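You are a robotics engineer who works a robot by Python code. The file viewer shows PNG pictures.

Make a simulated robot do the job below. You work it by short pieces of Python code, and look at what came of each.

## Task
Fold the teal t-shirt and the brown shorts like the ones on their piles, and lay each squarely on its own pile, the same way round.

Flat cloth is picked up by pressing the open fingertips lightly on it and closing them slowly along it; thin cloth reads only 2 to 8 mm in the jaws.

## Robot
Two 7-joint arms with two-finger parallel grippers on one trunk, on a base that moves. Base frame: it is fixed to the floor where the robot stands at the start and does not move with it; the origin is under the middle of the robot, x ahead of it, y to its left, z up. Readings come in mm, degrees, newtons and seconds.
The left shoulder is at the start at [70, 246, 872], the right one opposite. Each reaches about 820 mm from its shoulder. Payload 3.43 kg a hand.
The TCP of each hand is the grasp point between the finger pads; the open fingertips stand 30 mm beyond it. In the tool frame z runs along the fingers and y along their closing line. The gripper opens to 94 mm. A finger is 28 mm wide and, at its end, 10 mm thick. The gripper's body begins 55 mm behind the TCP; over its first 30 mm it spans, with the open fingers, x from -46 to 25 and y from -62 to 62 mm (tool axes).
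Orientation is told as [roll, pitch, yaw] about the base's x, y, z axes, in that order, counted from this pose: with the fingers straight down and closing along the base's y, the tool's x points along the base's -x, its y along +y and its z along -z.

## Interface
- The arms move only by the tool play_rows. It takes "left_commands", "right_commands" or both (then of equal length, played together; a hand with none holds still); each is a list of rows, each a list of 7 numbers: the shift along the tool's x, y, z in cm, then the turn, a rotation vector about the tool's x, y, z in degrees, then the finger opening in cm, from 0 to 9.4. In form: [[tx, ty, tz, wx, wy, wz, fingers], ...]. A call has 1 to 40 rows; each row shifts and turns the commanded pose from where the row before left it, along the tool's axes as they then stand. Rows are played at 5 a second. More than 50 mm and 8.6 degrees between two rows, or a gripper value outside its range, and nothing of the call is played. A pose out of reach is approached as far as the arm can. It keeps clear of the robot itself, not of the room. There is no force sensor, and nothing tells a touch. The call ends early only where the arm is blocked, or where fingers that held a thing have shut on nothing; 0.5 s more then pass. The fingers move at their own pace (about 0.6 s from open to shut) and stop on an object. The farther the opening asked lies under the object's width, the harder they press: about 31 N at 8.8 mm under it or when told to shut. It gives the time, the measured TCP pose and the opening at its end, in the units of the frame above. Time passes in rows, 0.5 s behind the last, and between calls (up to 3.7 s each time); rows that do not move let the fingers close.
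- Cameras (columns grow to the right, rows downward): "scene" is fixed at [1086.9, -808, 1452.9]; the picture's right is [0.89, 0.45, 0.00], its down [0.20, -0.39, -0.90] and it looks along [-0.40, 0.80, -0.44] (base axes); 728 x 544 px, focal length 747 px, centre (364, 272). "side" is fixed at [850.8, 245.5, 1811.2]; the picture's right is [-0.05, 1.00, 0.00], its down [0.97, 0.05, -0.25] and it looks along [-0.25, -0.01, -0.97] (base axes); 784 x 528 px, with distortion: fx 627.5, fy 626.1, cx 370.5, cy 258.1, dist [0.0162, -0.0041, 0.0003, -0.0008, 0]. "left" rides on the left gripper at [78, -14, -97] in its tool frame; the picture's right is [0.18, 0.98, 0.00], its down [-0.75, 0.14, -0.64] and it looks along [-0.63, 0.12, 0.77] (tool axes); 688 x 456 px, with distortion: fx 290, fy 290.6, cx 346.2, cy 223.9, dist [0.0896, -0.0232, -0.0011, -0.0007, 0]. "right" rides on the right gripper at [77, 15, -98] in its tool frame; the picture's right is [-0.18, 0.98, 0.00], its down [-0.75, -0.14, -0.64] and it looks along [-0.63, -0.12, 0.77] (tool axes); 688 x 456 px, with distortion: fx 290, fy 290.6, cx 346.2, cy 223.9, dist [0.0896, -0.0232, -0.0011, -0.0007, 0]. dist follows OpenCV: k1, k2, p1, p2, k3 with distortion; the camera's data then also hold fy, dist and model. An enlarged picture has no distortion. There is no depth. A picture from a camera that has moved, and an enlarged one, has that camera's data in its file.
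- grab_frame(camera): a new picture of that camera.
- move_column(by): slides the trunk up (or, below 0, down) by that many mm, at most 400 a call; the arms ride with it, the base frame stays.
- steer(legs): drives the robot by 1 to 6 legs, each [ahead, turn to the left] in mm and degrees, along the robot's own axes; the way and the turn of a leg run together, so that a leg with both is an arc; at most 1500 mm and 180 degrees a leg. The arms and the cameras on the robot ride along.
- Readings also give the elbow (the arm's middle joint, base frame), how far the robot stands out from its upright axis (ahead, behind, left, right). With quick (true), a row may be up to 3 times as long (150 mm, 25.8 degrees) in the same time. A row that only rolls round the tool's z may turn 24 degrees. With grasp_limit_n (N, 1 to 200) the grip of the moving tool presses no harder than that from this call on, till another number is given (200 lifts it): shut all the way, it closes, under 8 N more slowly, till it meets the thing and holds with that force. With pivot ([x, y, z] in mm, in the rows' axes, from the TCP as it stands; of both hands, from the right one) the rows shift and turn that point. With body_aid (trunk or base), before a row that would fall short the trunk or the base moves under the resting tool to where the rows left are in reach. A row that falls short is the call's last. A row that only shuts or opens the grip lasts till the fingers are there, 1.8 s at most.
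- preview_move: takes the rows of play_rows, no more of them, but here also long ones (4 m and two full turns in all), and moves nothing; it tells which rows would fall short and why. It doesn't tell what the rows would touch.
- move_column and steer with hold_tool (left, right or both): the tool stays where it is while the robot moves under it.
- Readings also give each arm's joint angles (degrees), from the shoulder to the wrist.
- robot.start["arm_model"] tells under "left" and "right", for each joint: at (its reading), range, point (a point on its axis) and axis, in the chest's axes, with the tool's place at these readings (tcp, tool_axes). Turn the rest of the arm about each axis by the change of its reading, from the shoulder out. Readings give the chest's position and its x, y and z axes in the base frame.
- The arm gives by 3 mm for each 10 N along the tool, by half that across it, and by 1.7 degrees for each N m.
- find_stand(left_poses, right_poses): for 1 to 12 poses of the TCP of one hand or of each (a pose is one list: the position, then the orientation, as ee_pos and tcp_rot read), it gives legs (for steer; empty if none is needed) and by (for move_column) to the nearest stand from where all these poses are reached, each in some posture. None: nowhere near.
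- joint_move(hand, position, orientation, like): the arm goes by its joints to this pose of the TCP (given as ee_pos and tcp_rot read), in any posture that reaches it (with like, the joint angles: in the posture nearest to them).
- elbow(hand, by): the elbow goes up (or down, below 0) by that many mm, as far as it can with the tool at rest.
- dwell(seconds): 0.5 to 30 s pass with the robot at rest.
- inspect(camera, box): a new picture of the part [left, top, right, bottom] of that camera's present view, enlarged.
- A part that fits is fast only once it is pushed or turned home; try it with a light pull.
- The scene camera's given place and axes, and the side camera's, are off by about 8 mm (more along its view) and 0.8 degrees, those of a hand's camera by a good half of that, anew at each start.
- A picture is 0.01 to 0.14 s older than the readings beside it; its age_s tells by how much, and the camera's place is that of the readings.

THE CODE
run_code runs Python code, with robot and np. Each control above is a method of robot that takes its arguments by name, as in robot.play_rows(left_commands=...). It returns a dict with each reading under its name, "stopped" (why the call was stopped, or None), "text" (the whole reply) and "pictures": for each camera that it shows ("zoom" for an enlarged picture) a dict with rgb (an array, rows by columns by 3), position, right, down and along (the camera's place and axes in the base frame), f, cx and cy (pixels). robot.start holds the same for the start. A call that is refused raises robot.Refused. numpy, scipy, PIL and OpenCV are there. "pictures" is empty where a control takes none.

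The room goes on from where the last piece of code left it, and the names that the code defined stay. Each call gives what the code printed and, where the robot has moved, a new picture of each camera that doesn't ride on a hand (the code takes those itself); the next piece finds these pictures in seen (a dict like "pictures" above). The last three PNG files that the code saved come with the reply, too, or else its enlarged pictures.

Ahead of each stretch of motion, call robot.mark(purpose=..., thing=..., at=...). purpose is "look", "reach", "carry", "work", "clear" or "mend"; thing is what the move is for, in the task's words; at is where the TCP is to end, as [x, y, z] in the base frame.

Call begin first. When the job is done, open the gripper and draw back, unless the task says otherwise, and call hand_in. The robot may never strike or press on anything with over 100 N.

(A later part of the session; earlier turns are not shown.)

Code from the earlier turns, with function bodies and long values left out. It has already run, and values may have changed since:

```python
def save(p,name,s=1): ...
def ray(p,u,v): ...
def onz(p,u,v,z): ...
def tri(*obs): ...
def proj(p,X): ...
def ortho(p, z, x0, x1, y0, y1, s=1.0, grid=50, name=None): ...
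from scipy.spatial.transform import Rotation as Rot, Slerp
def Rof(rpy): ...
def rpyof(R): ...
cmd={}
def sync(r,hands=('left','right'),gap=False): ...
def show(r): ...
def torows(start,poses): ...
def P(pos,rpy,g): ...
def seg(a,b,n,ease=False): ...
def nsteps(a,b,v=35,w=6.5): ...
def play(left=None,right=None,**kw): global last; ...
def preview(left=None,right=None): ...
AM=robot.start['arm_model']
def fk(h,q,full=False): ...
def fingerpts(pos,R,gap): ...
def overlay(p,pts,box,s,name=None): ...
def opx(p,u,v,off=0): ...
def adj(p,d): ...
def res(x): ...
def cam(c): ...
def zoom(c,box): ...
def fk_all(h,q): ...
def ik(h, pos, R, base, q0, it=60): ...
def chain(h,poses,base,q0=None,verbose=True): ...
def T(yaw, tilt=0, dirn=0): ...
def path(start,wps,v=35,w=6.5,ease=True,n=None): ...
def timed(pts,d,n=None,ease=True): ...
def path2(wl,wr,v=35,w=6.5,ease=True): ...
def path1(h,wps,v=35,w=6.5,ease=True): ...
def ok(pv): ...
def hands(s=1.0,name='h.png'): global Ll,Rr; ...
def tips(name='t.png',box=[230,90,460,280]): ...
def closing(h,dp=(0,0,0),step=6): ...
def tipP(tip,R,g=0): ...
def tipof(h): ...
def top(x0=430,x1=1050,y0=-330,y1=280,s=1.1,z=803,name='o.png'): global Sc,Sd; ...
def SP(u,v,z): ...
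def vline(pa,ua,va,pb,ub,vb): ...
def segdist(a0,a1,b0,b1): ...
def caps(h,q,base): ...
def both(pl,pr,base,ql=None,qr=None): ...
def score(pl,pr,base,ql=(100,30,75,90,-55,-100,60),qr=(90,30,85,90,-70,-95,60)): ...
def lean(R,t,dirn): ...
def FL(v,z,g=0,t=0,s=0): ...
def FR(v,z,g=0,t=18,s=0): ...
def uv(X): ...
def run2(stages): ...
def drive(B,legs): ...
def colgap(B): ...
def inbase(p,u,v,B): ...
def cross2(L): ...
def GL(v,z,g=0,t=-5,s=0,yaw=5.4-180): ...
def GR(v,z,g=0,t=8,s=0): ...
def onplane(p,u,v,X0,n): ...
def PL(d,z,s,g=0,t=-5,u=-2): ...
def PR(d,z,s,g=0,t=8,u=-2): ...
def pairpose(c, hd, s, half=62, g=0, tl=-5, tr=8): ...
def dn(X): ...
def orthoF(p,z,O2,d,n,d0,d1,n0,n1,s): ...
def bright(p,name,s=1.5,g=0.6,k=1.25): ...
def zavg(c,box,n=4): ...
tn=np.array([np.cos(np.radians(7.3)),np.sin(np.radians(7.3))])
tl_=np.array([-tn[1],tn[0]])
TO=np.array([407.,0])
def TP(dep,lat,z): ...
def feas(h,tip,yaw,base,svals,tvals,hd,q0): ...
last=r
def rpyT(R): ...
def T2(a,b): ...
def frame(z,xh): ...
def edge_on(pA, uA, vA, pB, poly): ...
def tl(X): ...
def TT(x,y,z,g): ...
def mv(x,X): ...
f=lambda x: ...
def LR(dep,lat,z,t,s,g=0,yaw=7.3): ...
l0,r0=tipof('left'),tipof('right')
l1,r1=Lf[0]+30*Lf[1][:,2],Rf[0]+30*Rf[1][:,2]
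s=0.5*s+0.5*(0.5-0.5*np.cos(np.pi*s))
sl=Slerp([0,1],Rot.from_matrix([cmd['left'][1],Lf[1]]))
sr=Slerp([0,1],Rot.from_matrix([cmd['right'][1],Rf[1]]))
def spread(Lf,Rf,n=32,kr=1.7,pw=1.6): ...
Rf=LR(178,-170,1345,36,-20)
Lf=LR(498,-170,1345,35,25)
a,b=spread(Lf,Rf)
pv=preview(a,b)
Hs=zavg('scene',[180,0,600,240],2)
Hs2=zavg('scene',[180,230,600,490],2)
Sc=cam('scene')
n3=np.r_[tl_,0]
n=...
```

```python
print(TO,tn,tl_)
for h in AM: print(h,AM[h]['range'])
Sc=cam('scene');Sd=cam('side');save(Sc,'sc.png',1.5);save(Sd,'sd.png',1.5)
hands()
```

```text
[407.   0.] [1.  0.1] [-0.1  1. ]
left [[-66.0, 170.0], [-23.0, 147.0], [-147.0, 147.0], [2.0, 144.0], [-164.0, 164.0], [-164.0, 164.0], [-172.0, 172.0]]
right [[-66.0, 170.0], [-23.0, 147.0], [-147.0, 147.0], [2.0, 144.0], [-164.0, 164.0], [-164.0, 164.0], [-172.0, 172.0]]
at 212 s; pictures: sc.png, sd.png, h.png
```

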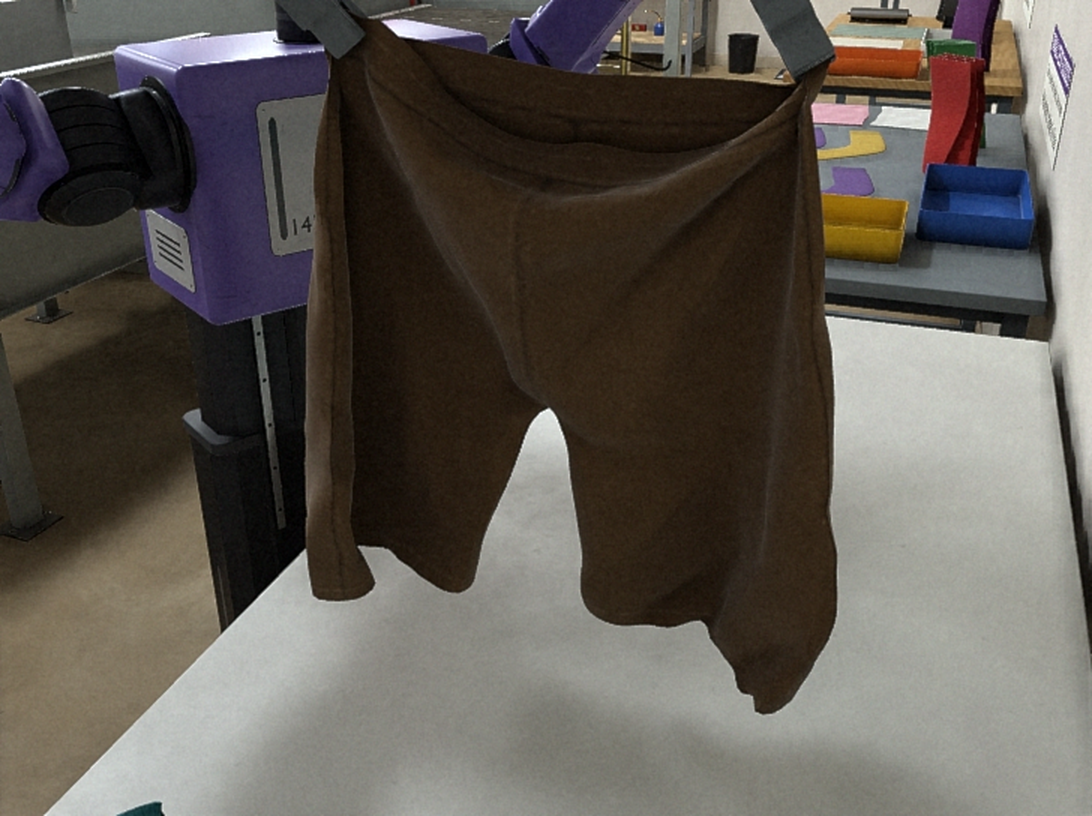

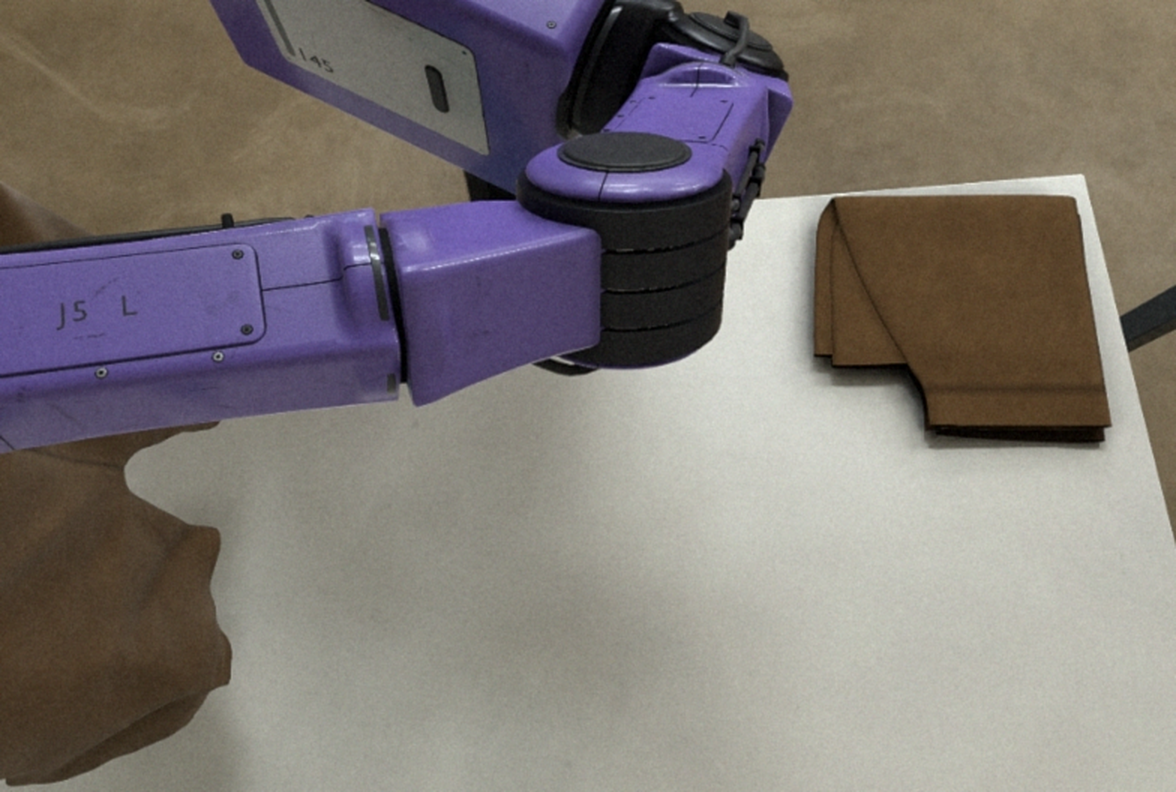

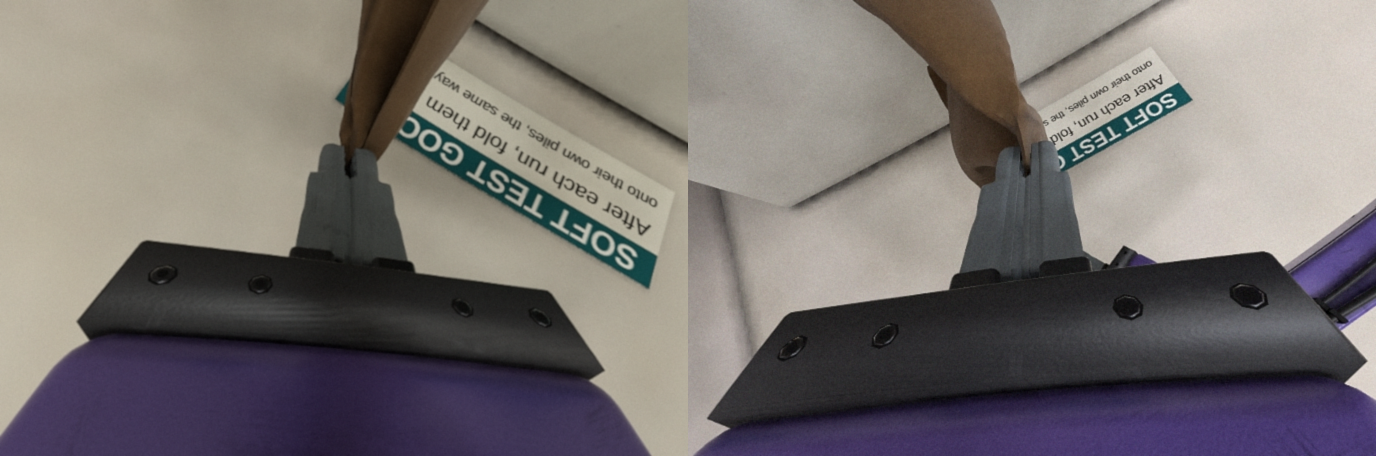

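```python
def margin(h,ps,base,q0,it=25):
    q,e,el=ik(h,ps[0],ps[1],base,q0,it)
    m=min(q[1]+23,147-q[1],q[3]-15,144-q[3],164-abs(q[5]),170-q[0],q[0]+66,164-abs(q[4]),172-abs(q[6]),147-abs(q[2]))
    Rb=Rot.from_euler('z',-base[2],degrees=True).as_matrix()
    cl=1e9
    for k in (0,80,190):
        w=Rb@(ps[0]-k*ps[1][:,2]-[base[0],base[1],base[3]]);dd=np.maximum(np.abs(w-[-20,0,-30])-[140,190,140],0);cl=min(cl,np.linalg.norm(dd)-65)
    return q,e,m,cl,el
qL=np.array(last['left_joint angles']);qR=np.array(last['right_joint angles'])
print(AM['right']['point'] if 'point' in AM['right'] else AM['right'])
import time
t0=time.time()
seedsR=[qR,np.array([90,30,85,90,-70,-95,60.]),np.array([60,10,100,100,100,80,-130.])]
for hd in (7.3,20,35):
  for bx in (316,260):
    B=(bx,132,hd,1223)
    for (dep,lat) in ((205,330),(205,240)):
        out=[]
        for s in (20,0,-20,-40):
            best=(-99,)
            for t in (-15,0,15,30):
                for sd in seedsR[:1]:
                    q,e,m,cl,el=margin('right',LR(dep,lat,820,t,s,0,7.3+20),B,sd,40)
                    if e<2 and cl>10 and el[2]>900 and m>best[0]: best=(round(m),t)
            out.append((s,best))
        print(hd,bx,dep,lat,out)
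print(time.time()-t0)
```

```text
[[69.9, -177.1, 0.1], [69.9, -246.3, 0.1], [106.4, -289.9, 65.7], [203.7, -366.5, 228.9], [258.4, -286.8, 283.6], [346.8, -88.4, 351.1], [346.8, -88.5, 296.1]]
7.3 316 205 330 [(20, (-99,)), (0, (1, -15)), (-20, (16, -15)), (-40, (29, 0))]
7.3 316 205 240 [(20, (1, -15)), (0, (18, -15)), (-20, (33, -15)), (-40, (33, -15))]
7.3 260 205 330 [(20, (-99,)), (0, (1, 0)), (-20, (18, -15)), (-40, (30, 15))]
7.3 260 205 240 [(20, (2, -15)), (0, (20, -15)), (-20, (35, 0)), (-40, (33, 0))]
20 316 205 330 [(20, (0, -15)), (0, (17, -15)), (-20, (31, -15)), (-40, (38, -15))]
20 316 205 240 [(20, (17, -15)), (0, (33, -15)), (-20, (29, -15)), (-40, (25, -15))]
20 260 205 330 [(20, (1, -15)), (0, (20, -15)), (-20, (35, -15)), (-40, (37, -15))]
20 260 205 240 [(20, (20, -15)), (0, (37, -15)), (-20, (36, -15)), (-40, (28, -15))]
35 316 205 330 [(20, (21, -15)), (0, (36, -15)), (-20, (31, -15)), (-40, (26, -15))]
35 316 205 240 [(20, (37, -15)), (0, (27, -15)), (-20, (17, -15)), (-40, (15, -15))]
35 260 205 330 [(20, (25, -15)), (0, (41, -15)), (-20, (36, -15)), (-40, (31, -15))]
35 260 205 240 [(20, (42, -15)), (0, (32, -15)), (-20, (22, -15)), (-40, (21, -15))]
0.35376477241516113
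at 212 s; pictures: none, as the robot has not moved
```

```python
B0=(316.4,132.3,-25.2,1223);B1=(316.4,132.3,7.3,1223)
def trial(h,keys,bases,q0,n=4,verbose=False):
    # keys: list of poses, bases: list of bases (same length)
    q=np.array(q0);E=0;M=99;C=999;Z=9999
    for (a,b,Ba,Bb) in zip(keys,keys[1:],bases,bases[1:]):
        for i,ps in enumerate(seg(a,b,n)):
            B=np.array(Ba)+(np.array(Bb)-np.array(Ba))*(i+1)/n
            q,e,m,cl,el=margin(h,ps,B,q,15);E=max(E,e);C=min(C,cl);Z=min(Z,el[2])
            if not(a is keys[0] and i<2): M=min(M,m)
            if E>3 and not verbose: return E,-99,0,0,q
        if verbose: print(h,b[0].round(),'e%.0f m%.0f cl%.0f'%(e,m,cl),q.round(),el.round())
    return E,M,C,Z,q
for lat,z in ((0,1120),(60,1060),(120,1000),(180,945)):
    for h,dep,q0 in (('left',505,qL),('right',170,qR)):
        res=[]
        for s in range(-60,51,15):
            for t in range(-30,46,15):
                for yw in (-20,7.3,35,60):
                    p=LR(dep,lat,z,t,s,0,yw)
                    E,M,C,Z,q=trial(h,[cmd[h],p,p],[B0,B0,B1],q0,4)
                    if E<3 and C>10: res.append((round(M),s,t,yw,round(C),round(Z)))
        res.sort(reverse=True);print(lat,h,len(res),res[:6])
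```

```text
0 left 70 [(33, 45, 0, 7.3, 303, 1266), (33, 45, 0, -20, 299, 1261), (32, 45, 0, 60, 312, 1280), (32, 45, 0, 35, 307, 1273), (30, 30, 15, 7.3, 279, 1313), (30, 30, 15, -20, 279, 1304)]
0 right 30 [(17, 15, -30, -20, 73, 1366), (14, 30, -15, 7.3, 66, 1369), (14, 30, -15, -20, 66, 1371), (13, 0, -30, -20, 73, 1335), (12, 30, -30, -20, 73, 1378), (10, -15, -30, -20, 73, 1300)]
60 left 97 [(35, 30, 0, 7.3, 299, 1267), (35, 30, 0, -20, 297, 1261), (34, 30, 0, 60, 305, 1282), (34, 30, 0, 35, 302, 1274), (32, 45, 0, 60, 296, 1248), (32, 45, 0, 35, 292, 1245)]
60 right 26 [(16, 0, -30, -20, 73, 1327), (14, 15, -15, 7.3, 66, 1361), (14, 15, -15, -20, 66, 1365), (14, 0, -30, 7.3, 73, 1326), (11, -15, -30, -20, 73, 1300), (10, 15, -30, 7.3, 73, 1349)]
120 left 118 [(38, 45, -15, 60, 311, 1227), (37, 45, -15, 35, 304, 1223), (36, 45, -15, 7.3, 297, 1218), (35, 45, -15, -20, 290, 1215), (34, 15, 0, 35, 298, 1275), (34, 15, 0, 7.3, 298, 1267)]
120 right 31 [(17, -15, -30, 7.3, 52, 1278), (17, -15, -30, -20, 52, 1279), (13, 0, -15, 7.3, 42, 1325), (13, 0, -15, -20, 42, 1325), (13, -30, -30, -20, 56, 1250), (12, -45, -30, -20, 60, 1217)]
180 left 127 [(36, 30, -15, 60, 304, 1229), (36, 30, -15, 35, 299, 1225), (35, 45, -15, 60, 298, 1212), (35, 30, -15, 7.3, 295, 1220), (34, 45, -15, 35, 292, 1208), (34, 30, -15, -20, 291, 1216)]
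180 right 33 [(21, -45, -30, -20, 60, 1178), (15, -30, -30, -20, 55, 1213), (13, -30, -30, 7.3, 55, 1212), (11, -15, -15, 35, 39, 1265), (11, -15, -15, 7.3, 39, 1266), (11, -15, -15, -20, 39, 1265)]
at 212 s; pictures: none, as the robot has not moved
```

```python
for back in (0,-60,-100):
  B1=drive(B0,[[back,32.5]]);print('B1',np.round(B1),colgap(B1))
  for lat,z in ((60,1060),(150,975)):
    for h,dep,q0,end in (('left',528,qL,None),('right',192,qR,None)):
        res=[]
        for s in range(-45,46,15):
            for t in range(-15,46,15):
                for yw in (7.3,):
                    p=LR(dep,lat,z,t,s,0,yw)
                    E,M,C,Z,q=trial(h,[cmd[h],p,p],[B0,B0,B1],q0,4)
                    if E<3 and C>10: res.append((round(M),s,t,round(C),round(Z)))
        res.sort(reverse=True);print(' ',lat,h,len(res),res[:8])
  for h,dep,q0 in (('left',532,qL),('right',188,qR)):
        res=[]
        for s in range(-45,46,15):
            for t in range(-15,46,15):
                q,e,m,cl,el=margin(h,LR(dep,320,820,t,s),B1,q0,50)
                if e<2 and cl>10: res.append((round(m),s,t,round(cl),round(el[2])))
        res.sort(reverse=True);print('  end',h,len(res),res[:10])
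```

```text
B1 [ 316.  132.    7. 1223.] 129.1025853927751
  60 left 24 [(35, 45, 0, 298, 1243), (31, 30, 0, 312, 1268), (28, 30, 15, 278, 1274), (28, 15, 15, 295, 1301), (25, 45, 15, 267, 1244), (23, 15, 30, 250, 1322), (21, 0, 45, 235, 1334), (21, 0, 30, 274, 1320)]
  60 right 9 [(13, 15, -15, 86, 1363), (11, 0, -15, 88, 1344), (9, 15, 0, 52, 1357), (5, 30, 0, 24, 1366), (5, -15, -15, 88, 1308), (2, 0, 0, 80, 1348), (1, 30, -15, 74, 1371), (1, -30, -15, 88, 1268)]
  150 left 29 [(35, 15, 0, 299, 1255), (31, 30, 0, 287, 1232), (30, 0, 15, 283, 1282), (28, 45, 0, 277, 1217), (28, 45, -15, 302, 1202), (26, -15, 30, 254, 1291), (25, 30, -15, 311, 1217), (25, 15, 15, 268, 1252)]
  150 right 7 [(15, -15, -15, 56, 1281), (9, -30, -15, 61, 1246), (8, 0, 0, 35, 1330), (8, -45, -15, 66, 1202), (5, 0, -15, 52, 1305), (5, -15, 0, 50, 1305), (0, -30, 0, 55, 1268)]
  end left 29 [(62, 30, 15, 376, 1167), (60, 15, 15, 366, 1197), (55, 45, 15, 392, 1126), (52, 0, 15, 364, 1213), (50, 30, 30, 325, 1217), (50, 0, 30, 312, 1228), (46, 15, 30, 315, 1217), (46, 15, 0, 422, 1174), (45, 0, 0, 420, 1188), (43, 45, 30, 341, 1216)]
  end right 18 [(35, -45, 0, 96, 1097), (32, -45, -15, 150, 1132), (31, -45, 15, 53, 1080), (25, -30, -15, 139, 1151), (23, -30, 0, 82, 1159), (20, -45, 30, 38, 1091), (17, -30, 15, 32, 1157), (15, -15, -15, 135, 1171), (11, -15, 0, 78, 1192), (4, -15, 15, 24, 1203)]
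B1 [ 258.  142.    7. 1223.] 186.40181403039412
  60 left 15 [(27, 30, 15, 278, 1265), (25, 45, 15, 267, 1244), (23, 15, 30, 250, 1293), (18, 30, 30, 235, 1286), (17, 15, 45, 214, 1312), (16, 0, 45, 235, 1303), (15, 45, 30, 226, 1249), (15, 45, 0, 298, 1227)]
  60 right 13 [(20, 0, -15, 90, 1344), (16, 15, 0, 52, 1357), (15, -15, -15, 94, 1307), (13, 15, -15, 86, 1363), (12, -30, -15, 97, 1269), (9, 0, 0, 83, 1348), (5, 30, 0, 24, 1366), (4, -15, 0, 87, 1313)]
  150 left 21 [(27, 45, 0, 277, 1207), (25, 15, 15, 268, 1252), (24, 30, 0, 287, 1219), (22, 30, 15, 258, 1219), (22, 0, 15, 283, 1251), (20, 0, 30, 236, 1273), (19, 45, 15, 252, 1197), (18, -15, 45, 209, 1274)]
  150 right 9 [(19, -30, -15, 61, 1246), (16, -15, -15, 56, 1281), (14, -45, -15, 66, 1202), (12, -15, 0, 50, 1305), (8, 0, 0, 35, 1330), (7, -30, 0, 55, 1268), (6, -45, 0, 60, 1220), (5, 0, -15, 52, 1305)]
  end left 23 [(58, 30, 30, 377, 1176), (53, 15, 30, 370, 1203), (46, 0, 30, 369, 1210), (45, 45, 30, 390, 1214), (45, 15, 15, 421, 1171), (42, 0, 15, 420, 1186), (41, 30, 15, 428, 1143), (36, -15, 45, 330, 1215), (36, -15, 30, 370, 1209), (33, 45, 15, 442, 1108)]
  end right 24 [(39, -45, 0, 148, 1116), (37, -45, -15, 203, 1115), (34, -45, 15, 98, 1083), (32, -45, 30, 67, 1076), (29, -30, -15, 194, 1147), (28, -30, 0, 137, 1160), (26, -30, 15, 84, 1150), (19, -15, -15, 191, 1168), (18, -45, 45, 65, 1086), (17, -15, 0, 134, 1187)]
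B1 [ 219.  148.    7. 1223.] 224.60129978880676
  60 left 11 [(25, 45, 15, 267, 1228), (18, 30, 30, 235, 1268), (17, 15, 45, 214, 1289), (15, 45, 30, 226, 1249), (15, 15, 30, 250, 1267), (12, 30, 45, 197, 1303), (11, 30, 15, 278, 1241), (10, 0, 45, 235, 1275)]
  60 right 14 [(24, 0, -15, 90, 1344), (21, -15, -15, 94, 1308), (17, 15, 0, 52, 1357), (15, 0, 0, 83, 1348), (14, -30, -15, 97, 1271), (13, 15, -15, 86, 1363), (11, -15, 0, 87, 1311), (8, -30, 0, 91, 1267)]
  150 left 16 [(22, 30, 15, 258, 1219), (22, 15, 15, 268, 1229), (20, 0, 30, 236, 1249), (19, 45, 15, 252, 1197), (17, -15, 45, 209, 1250), (15, 15, 30, 225, 1252), (14, 30, 30, 222, 1207), (13, 0, 45, 193, 1266)]
  150 right 11 [(21, -30, -15, 61, 1246), (16, -15, -15, 56, 1281), (15, -15, 0, 50, 1305), (14, -45, -15, 66, 1202), (12, -30, 0, 55, 1268), (10, -45, 0, 60, 1220), (8, 0, 0, 35, 1330), (7, -15, 15, 16, 1328)]
  end left 19 [(47, 15, 30, 407, 1181), (44, 30, 30, 413, 1145), (40, 0, 30, 407, 1189), (37, 45, 30, 424, 1090), (32, -15, 45, 367, 1197), (31, 0, 45, 366, 1196), (31, -15, 30, 407, 1185), (25, 15, 15, 459, 1150), (24, -30, 45, 370, 1184), (22, 0, 15, 458, 1159)]
  end right 25 [(40, -45, 0, 183, 1131), (37, -45, 15, 132, 1088), (35, -45, 30, 95, 1073), (31, -30, 0, 175, 1161), (30, -30, 15, 120, 1149), (30, -30, -15, 232, 1144), (27, -45, 45, 82, 1073), (26, -45, -15, 239, 1109), (24, -30, 30, 78, 1140), (20, -15, 0, 172, 1184)]
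at 212 s; pictures: none, as the robot has not moved
```

```python
wl=[LR(516,-160,1292,33,27),LR(524,-70,1190,27,27),LR(525,60,1060,20,27)]
wr=[LR(194,-160,1292,26,-14),LR(197,-70,1190,8,-5),LR(196,60,1060,-10,-3)]
a,b=path2(wl,wr,30)
print(len(a))
both(a[::3]+a[-1:],b[::3]+b[-1:],B0)
pv=preview(a,b)
if ok(pv):
    robot.mark(purpose='work',thing='brown shorts',at=b[-1][0].tolist())
    r=play(a,b)
    Sc=cam('scene');Sd=cam('side');hands()
```

```text
16
[ 911.  -95. 1351.] [ 596. -154. 1353.] err 0 0 clear 174 fore body ql [135, 13, 69, 68, -54, -86, 118] qr [134, 64, 95, 118, 98, 96, -170] elz 1419 1333
[ 921.  -74. 1295.] [ 608. -131. 1300.] err 0 0 clear 161 cam body ql [133, 21, 67, 79, -60, -78, 120] qr [133, 56, 90, 120, 95, 99, -171] elz 1404 1348
[ 921.  -17. 1237.] [ 608.  -72. 1243.] err 0 0 clear 148 cam body ql [132, 34, 64, 95, -66, -72, 120] qr [131, 43, 88, 121, 94, 99, -162] elz 1383 1372
[ 919.   43. 1177.] [ 607.  -11. 1183.] err 0 0 clear 135 cam body ql [130, 47, 60, 107, -72, -68, 117] qr [126, 28, 85, 119, 94, 97, -153] elz 1351 1378
[ 914.   96. 1124.] [ 603.   43. 1129.] err 0 0 clear 124 cam body ql [129, 59, 56, 115, -78, -64, 113] qr [120, 15, 83, 115, 95, 94, -147] elz 1315 1364
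[ 908.  138. 1085.] [ 599.   84. 1090.] err 0 0 clear 116 cam body ql [127, 69, 53, 119, -81, -62, 107] qr [116, 5, 81, 109, 96, 93, -144] elz 1285 1345
[ 908.  138. 1085.] [ 599.   84. 1090.] err 0 0 clear 116 cam body ql [127, 69, 53, 119, -81, -62, 107] qr [116, 5, 81, 109, 96, 93, -144] elz 1285 1345
every row is in reach
t 216.3 stopped None base [314.1, 134.7, -25.2] chest [316.3, 132.4, 1223.3]
  left [906.5, 137.2, 1085.9] [-28.4, -17.7, 16.5] gap 4.0 q [126.3, 68.9, 53.8, 119.6, -81.1, -62.9, 107.2] el [697.0, 515.0, 1284.0]
  right [599.9, 82.5, 1090.4] [3.3, 9.6, 7.8] gap 3.2 q [114.0, 5.7, 82.2, 109.2, 93.3, 94.2, -143.5] el [517.0, -233.0, 1338.0]
  err {'left': array([-1.8, -0.4,  0.8]), 'right': array([ 0.7, -1. ,  0.9])}
at 217 s; pictures: scene, side, h.png
```

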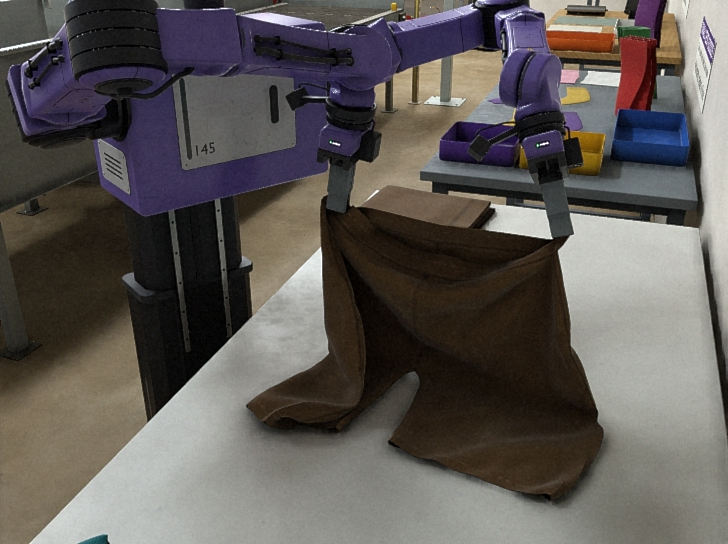

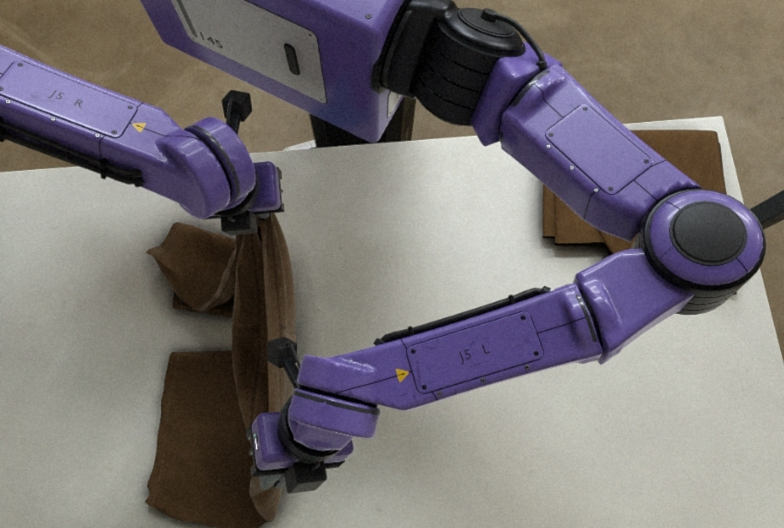

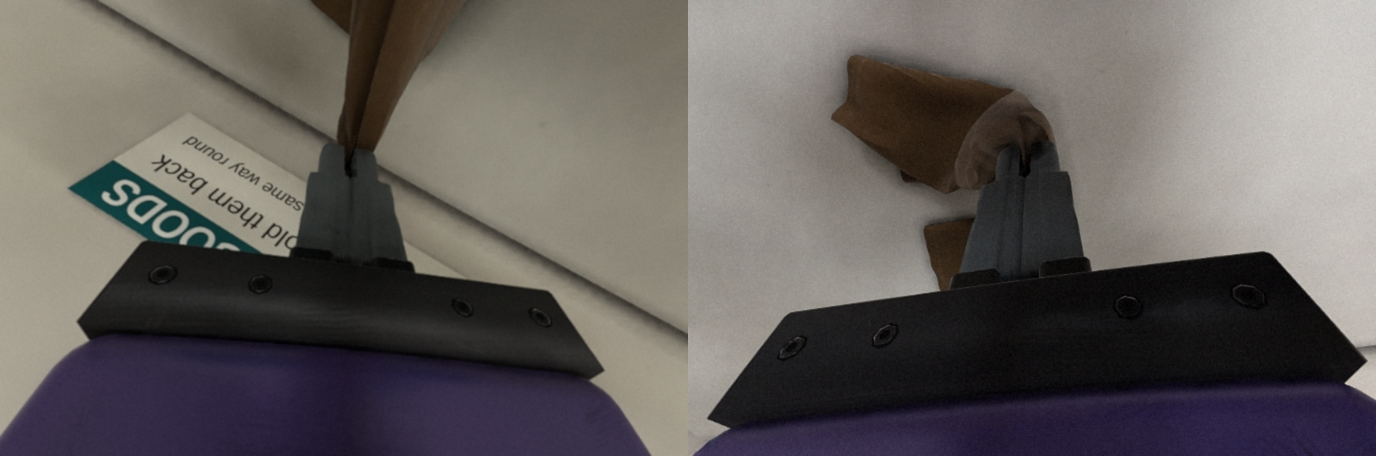

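```python
robot.mark(purpose='work',thing='brown shorts',at=cmd['right'][0].tolist())
r=robot.steer(legs=[[-60,32.5]],hold_tool='both');last=r;print(r['text'][:300]);show(r)
print({h:np.array(r[h+'_ee_pos'])-cmd[h][0] for h in cmd})
sync(r)
Sc=cam('scene');Sd=cam('side');bright(Sc,'sc.png',1.6)
```

```text
t: 222.2
left_ee_pos: [907.8, 137.7, 1086.1]
left_tcp_rot: [-28.6, -17.8, 16.7]
left_finger_gap: 2.2
left_joint angles: [101.7, 5.4, 74.7, 61.2, -58.5, -58.7, 74.3]
left_elbow: [580.0, 430.0, 1274.0]
right_ee_pos: [600.1, 83.4, 1090.1]
right_tcp_rot: [3.1, 9.9, 7.9]
right_finger_gap: 3.2
right_joint
t 222.2 stopped None base [257.8, 146.5, 7.6] chest [258.3, 141.5, 1222.4]
  left [907.8, 137.7, 1086.1] [-28.6, -17.8, 16.7] gap 2.2 q [101.7, 5.4, 74.7, 61.2, -58.5, -58.7, 74.3] el [580.0, 430.0, 1274.0]
  right [600.1, 83.4, 1090.1] [3.1, 9.9, 7.9] gap 3.2 q [118.7, 44.9, 72.6, 128.2, 89.5, 95.5, -132.3] el [582.0, -251.0, 1323.0]
{'left': array([-0.5,  0.1,  1. ]), 'right': array([ 0.9, -0.1,  0.6])}
at 222 s; pictures: scene, side, sc.png
```

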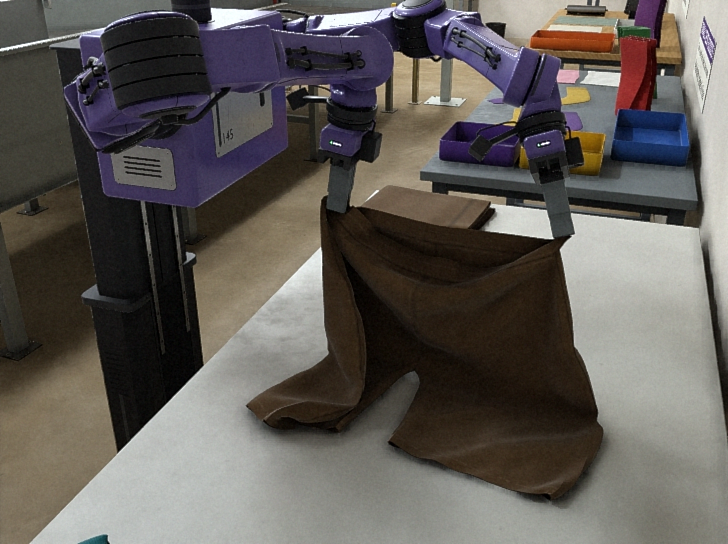

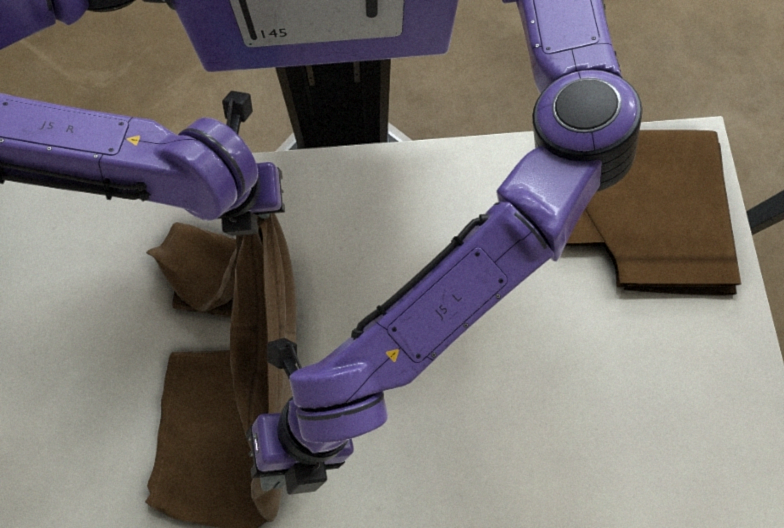

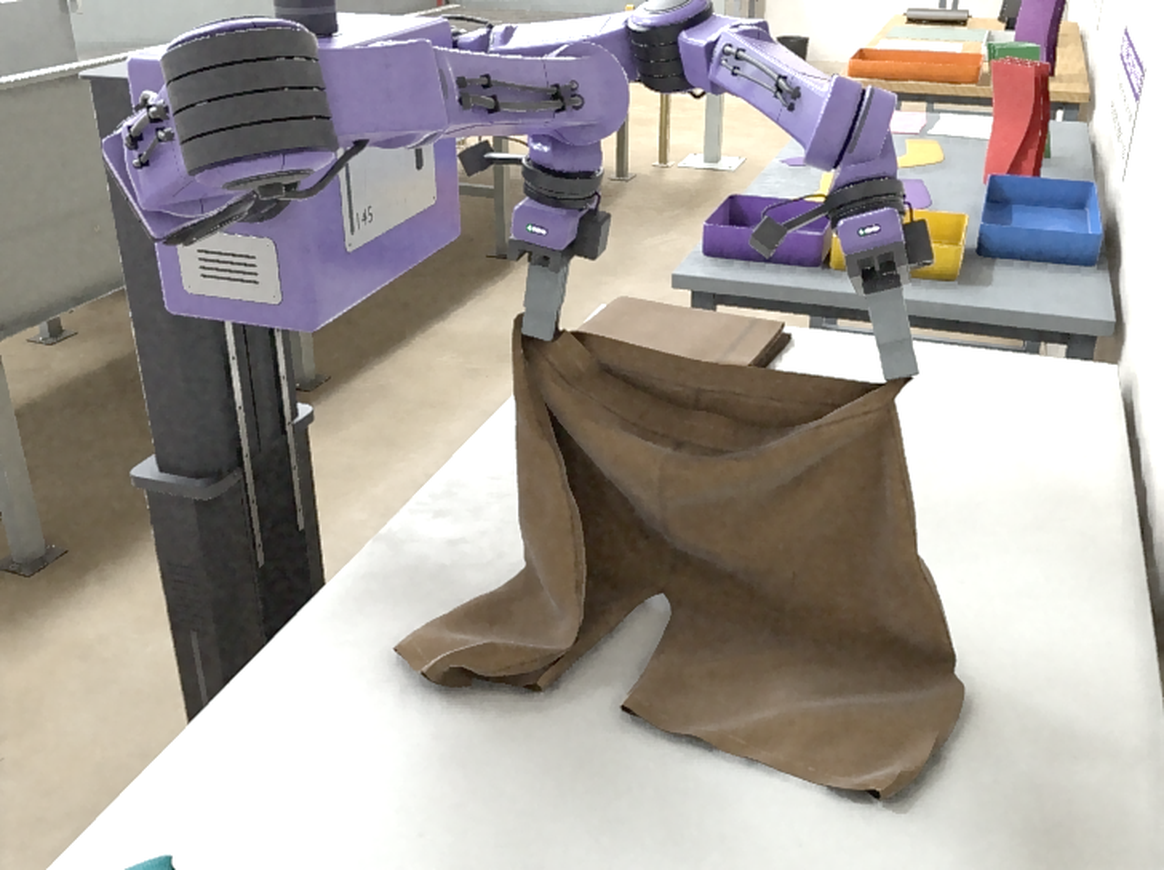

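```python
def DL(X): 
    X=np.array(X)[:2]-TO;return np.round([X@tn,X@tl_],0)
for nm,(u,v) in dict(far_in=(170,352),far_out=(146,503),near_tip=(147,253),near_in=(174,310)).items(): print(nm,DL(onz(Sd,u,v,803)))
tips()
bright(zavg('scene',[480,170,640,290]),'z1.png',1)
bright(zavg('scene',[280,160,440,280]),'z2.png',1)
```

```text
far_in [ 336. -133.]
far_out [ 561. -168.]
near_tip [ 168. -171.]
near_in [ 268. -126.]
at 222 s; pictures: t.png, z1.png, z2.png
```

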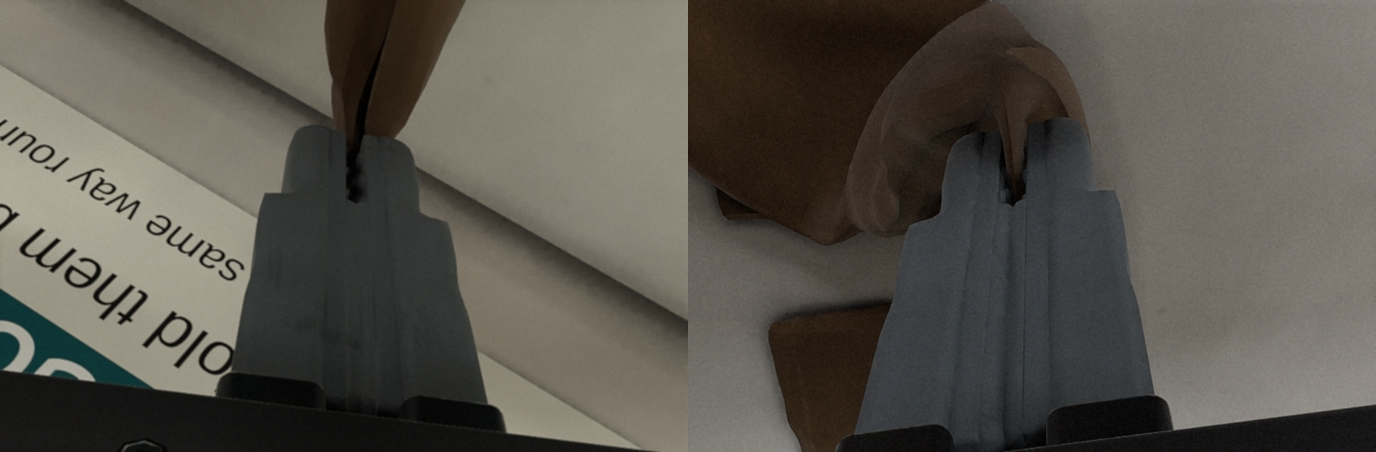

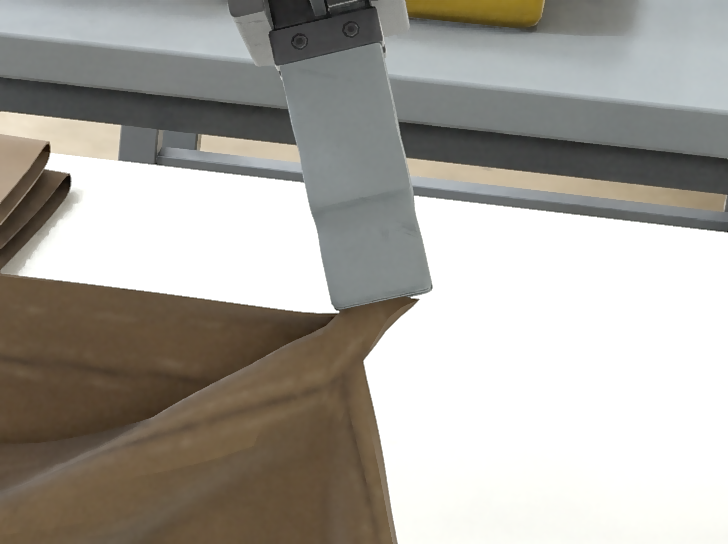

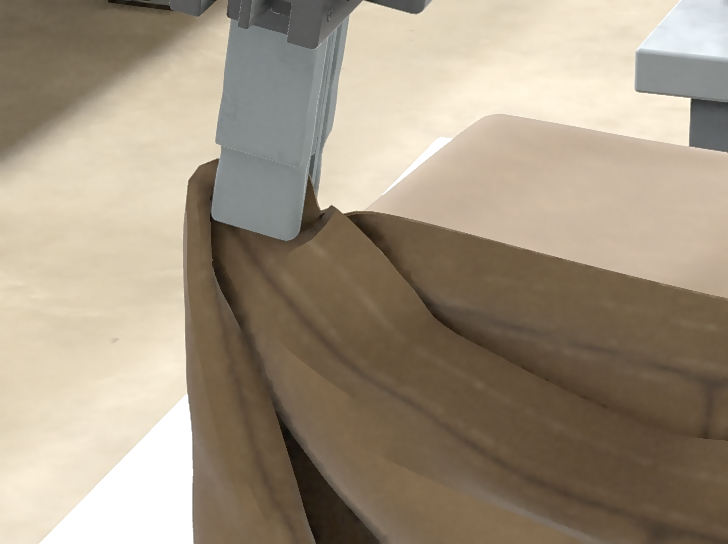

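```python
B1=(258.3,141.5,7.6,1222.4)
wl=[LR(519,170,965,22,30),LR(513,275,872,24,34),LR(510,325,815,25,36)]
wr=[LR(192,170,965,-10,-12),LR(186,275,875,-10,-17),LR(182,325,820,-10,-18)]
a,b=path2(wl,wr,28)
print(len(a))
both(a[::4]+a[-1:],b[::4]+b[-1:],B1)
pv=preview(a,b)
if ok(pv):
    robot.mark(purpose='work',thing='brown shorts',at=b[-1][0].tolist())
    r=play(a,b)
    hands();top(400,1100,-250,480,0.95)
```

```text
16
[ 906.  150. 1076.] [ 598.   95. 1079.] err 0 0 clear 114 cam body ql [101, 7, 74, 64, -60, -57, 74] qr [117, 44, 73, 128, 89, 93, -130] elz 1270 1317
[ 894.  214. 1018.] [ 587.  156. 1023.] err 0 0 clear 114 cam body ql [98, 20, 70, 75, -68, -47, 71] qr [107, 34, 72, 124, 86, 79, -119] elz 1250 1287
[878. 294. 948.] [573. 233. 954.] err 0 0 clear 114 cam body ql [90, 32, 69, 81, -73, -36, 61] qr [96, 19, 71, 114, 80, 67, -110] elz 1213 1240
[864. 366. 879.] [560. 302. 888.] err 0 0 clear 116 cam body ql [79, 40, 73, 78, -68, -29, 41] qr [86, 6, 68, 100, 76, 60, -106] elz 1167 1190
[857. 401. 837.] [553. 337. 848.] err 0 0 clear 117 cam body ql [69, 42, 80, 73, -60, -28, 25] qr [80, -2, 67, 90, 75, 57, -106] elz 1134 1160
every row is in reach
t 226.0 stopped None base [257.8, 146.5, 7.6] chest [257.8, 141.3, 1223.3]
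  left [856.1, 401.1, 838.3] [-39.0, -20.0, 22.3] gap 2.2 q [69.2, 42.9, 79.7, 72.9, -59.1, -28.0, 23.4] el [487.0, 596.0, 1136.0]
  right [553.6, 336.6, 848.4] [18.2, 9.2, 10.4] gap 3.2 q [79.4, -1.7, 67.0, 89.6, 73.8, 57.6, -106.9] el [633.0, -22.0, 1159.0]
  err {'left': array([-0.9, -0.3,  1.3]), 'right': array([ 1. , -0.5,  0.3])}
at 226 s; pictures: scene, side, h.png, o.png
```

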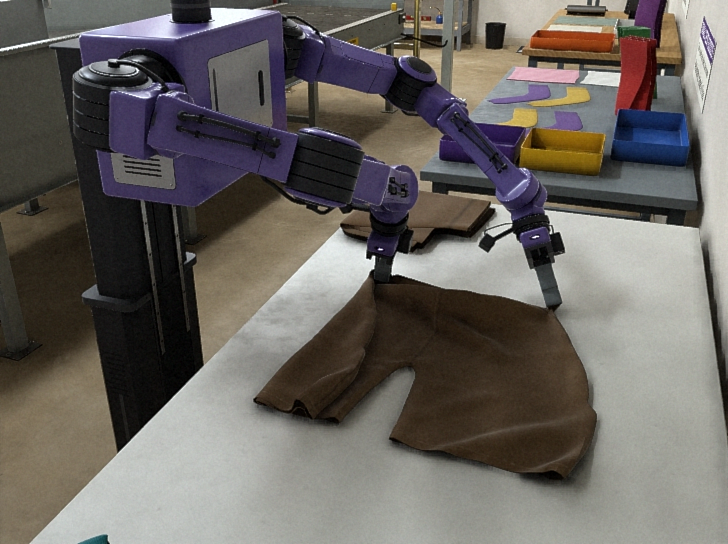

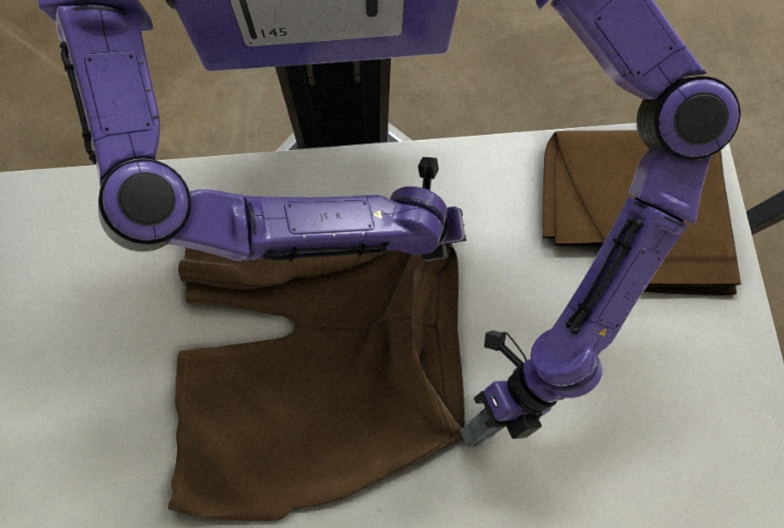

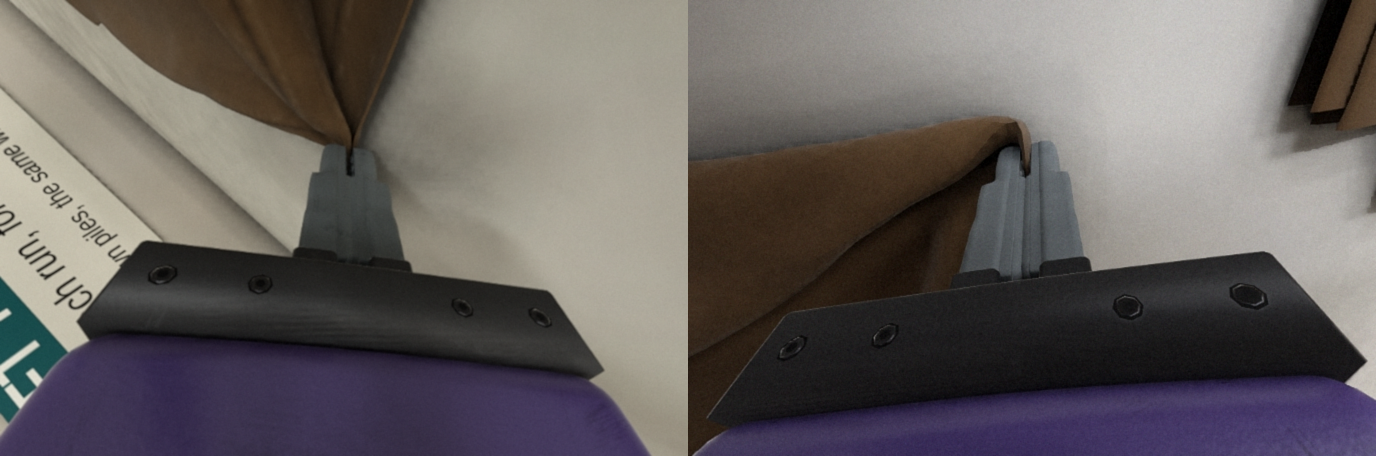

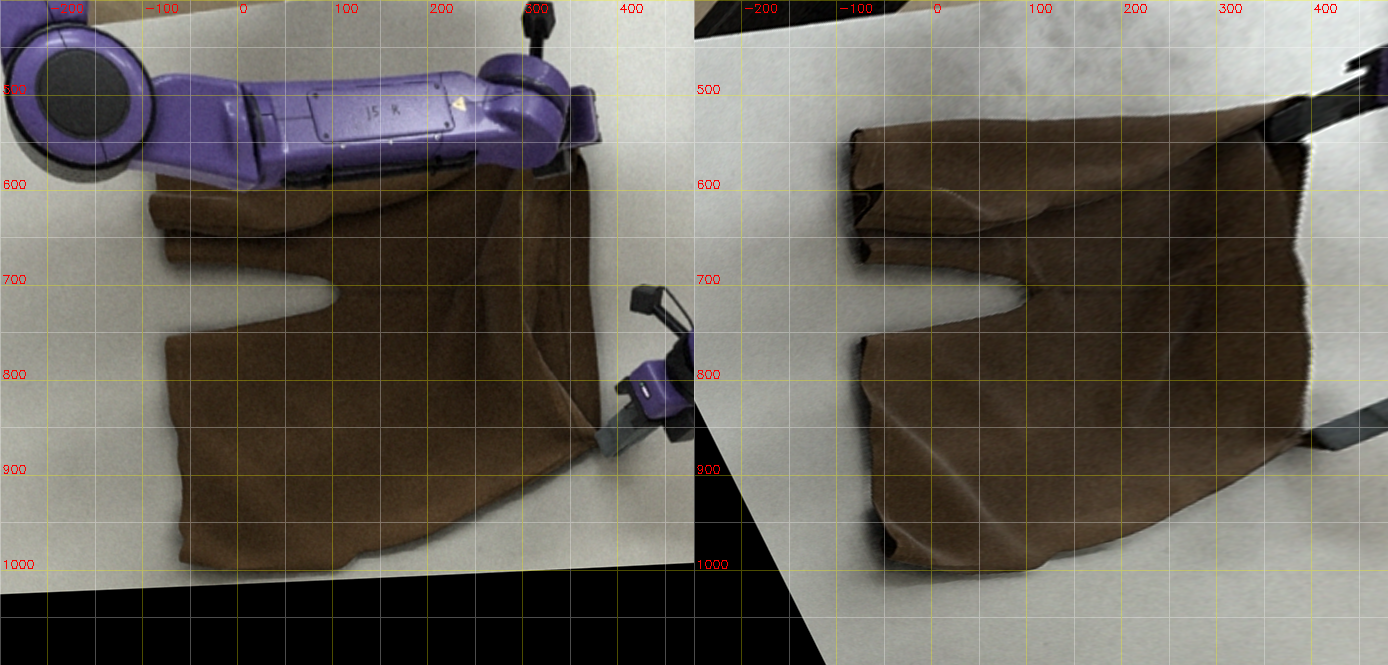

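```python
Z1=zavg('side',[300,200,520,460]);bright(Z1,'z1.png',1.6,0.55,1.4)
Z2=zavg('scene',[240,250,620,500]);bright(Z2,'z2.png',1.8,0.55,1.4)
Z3=zavg('scene',[330,240,580,380]);bright(Z3,'z3.png',1.8,0.55,1.4)
```

```text
at 226 s; pictures: z1.png, z2.png, z3.png
```

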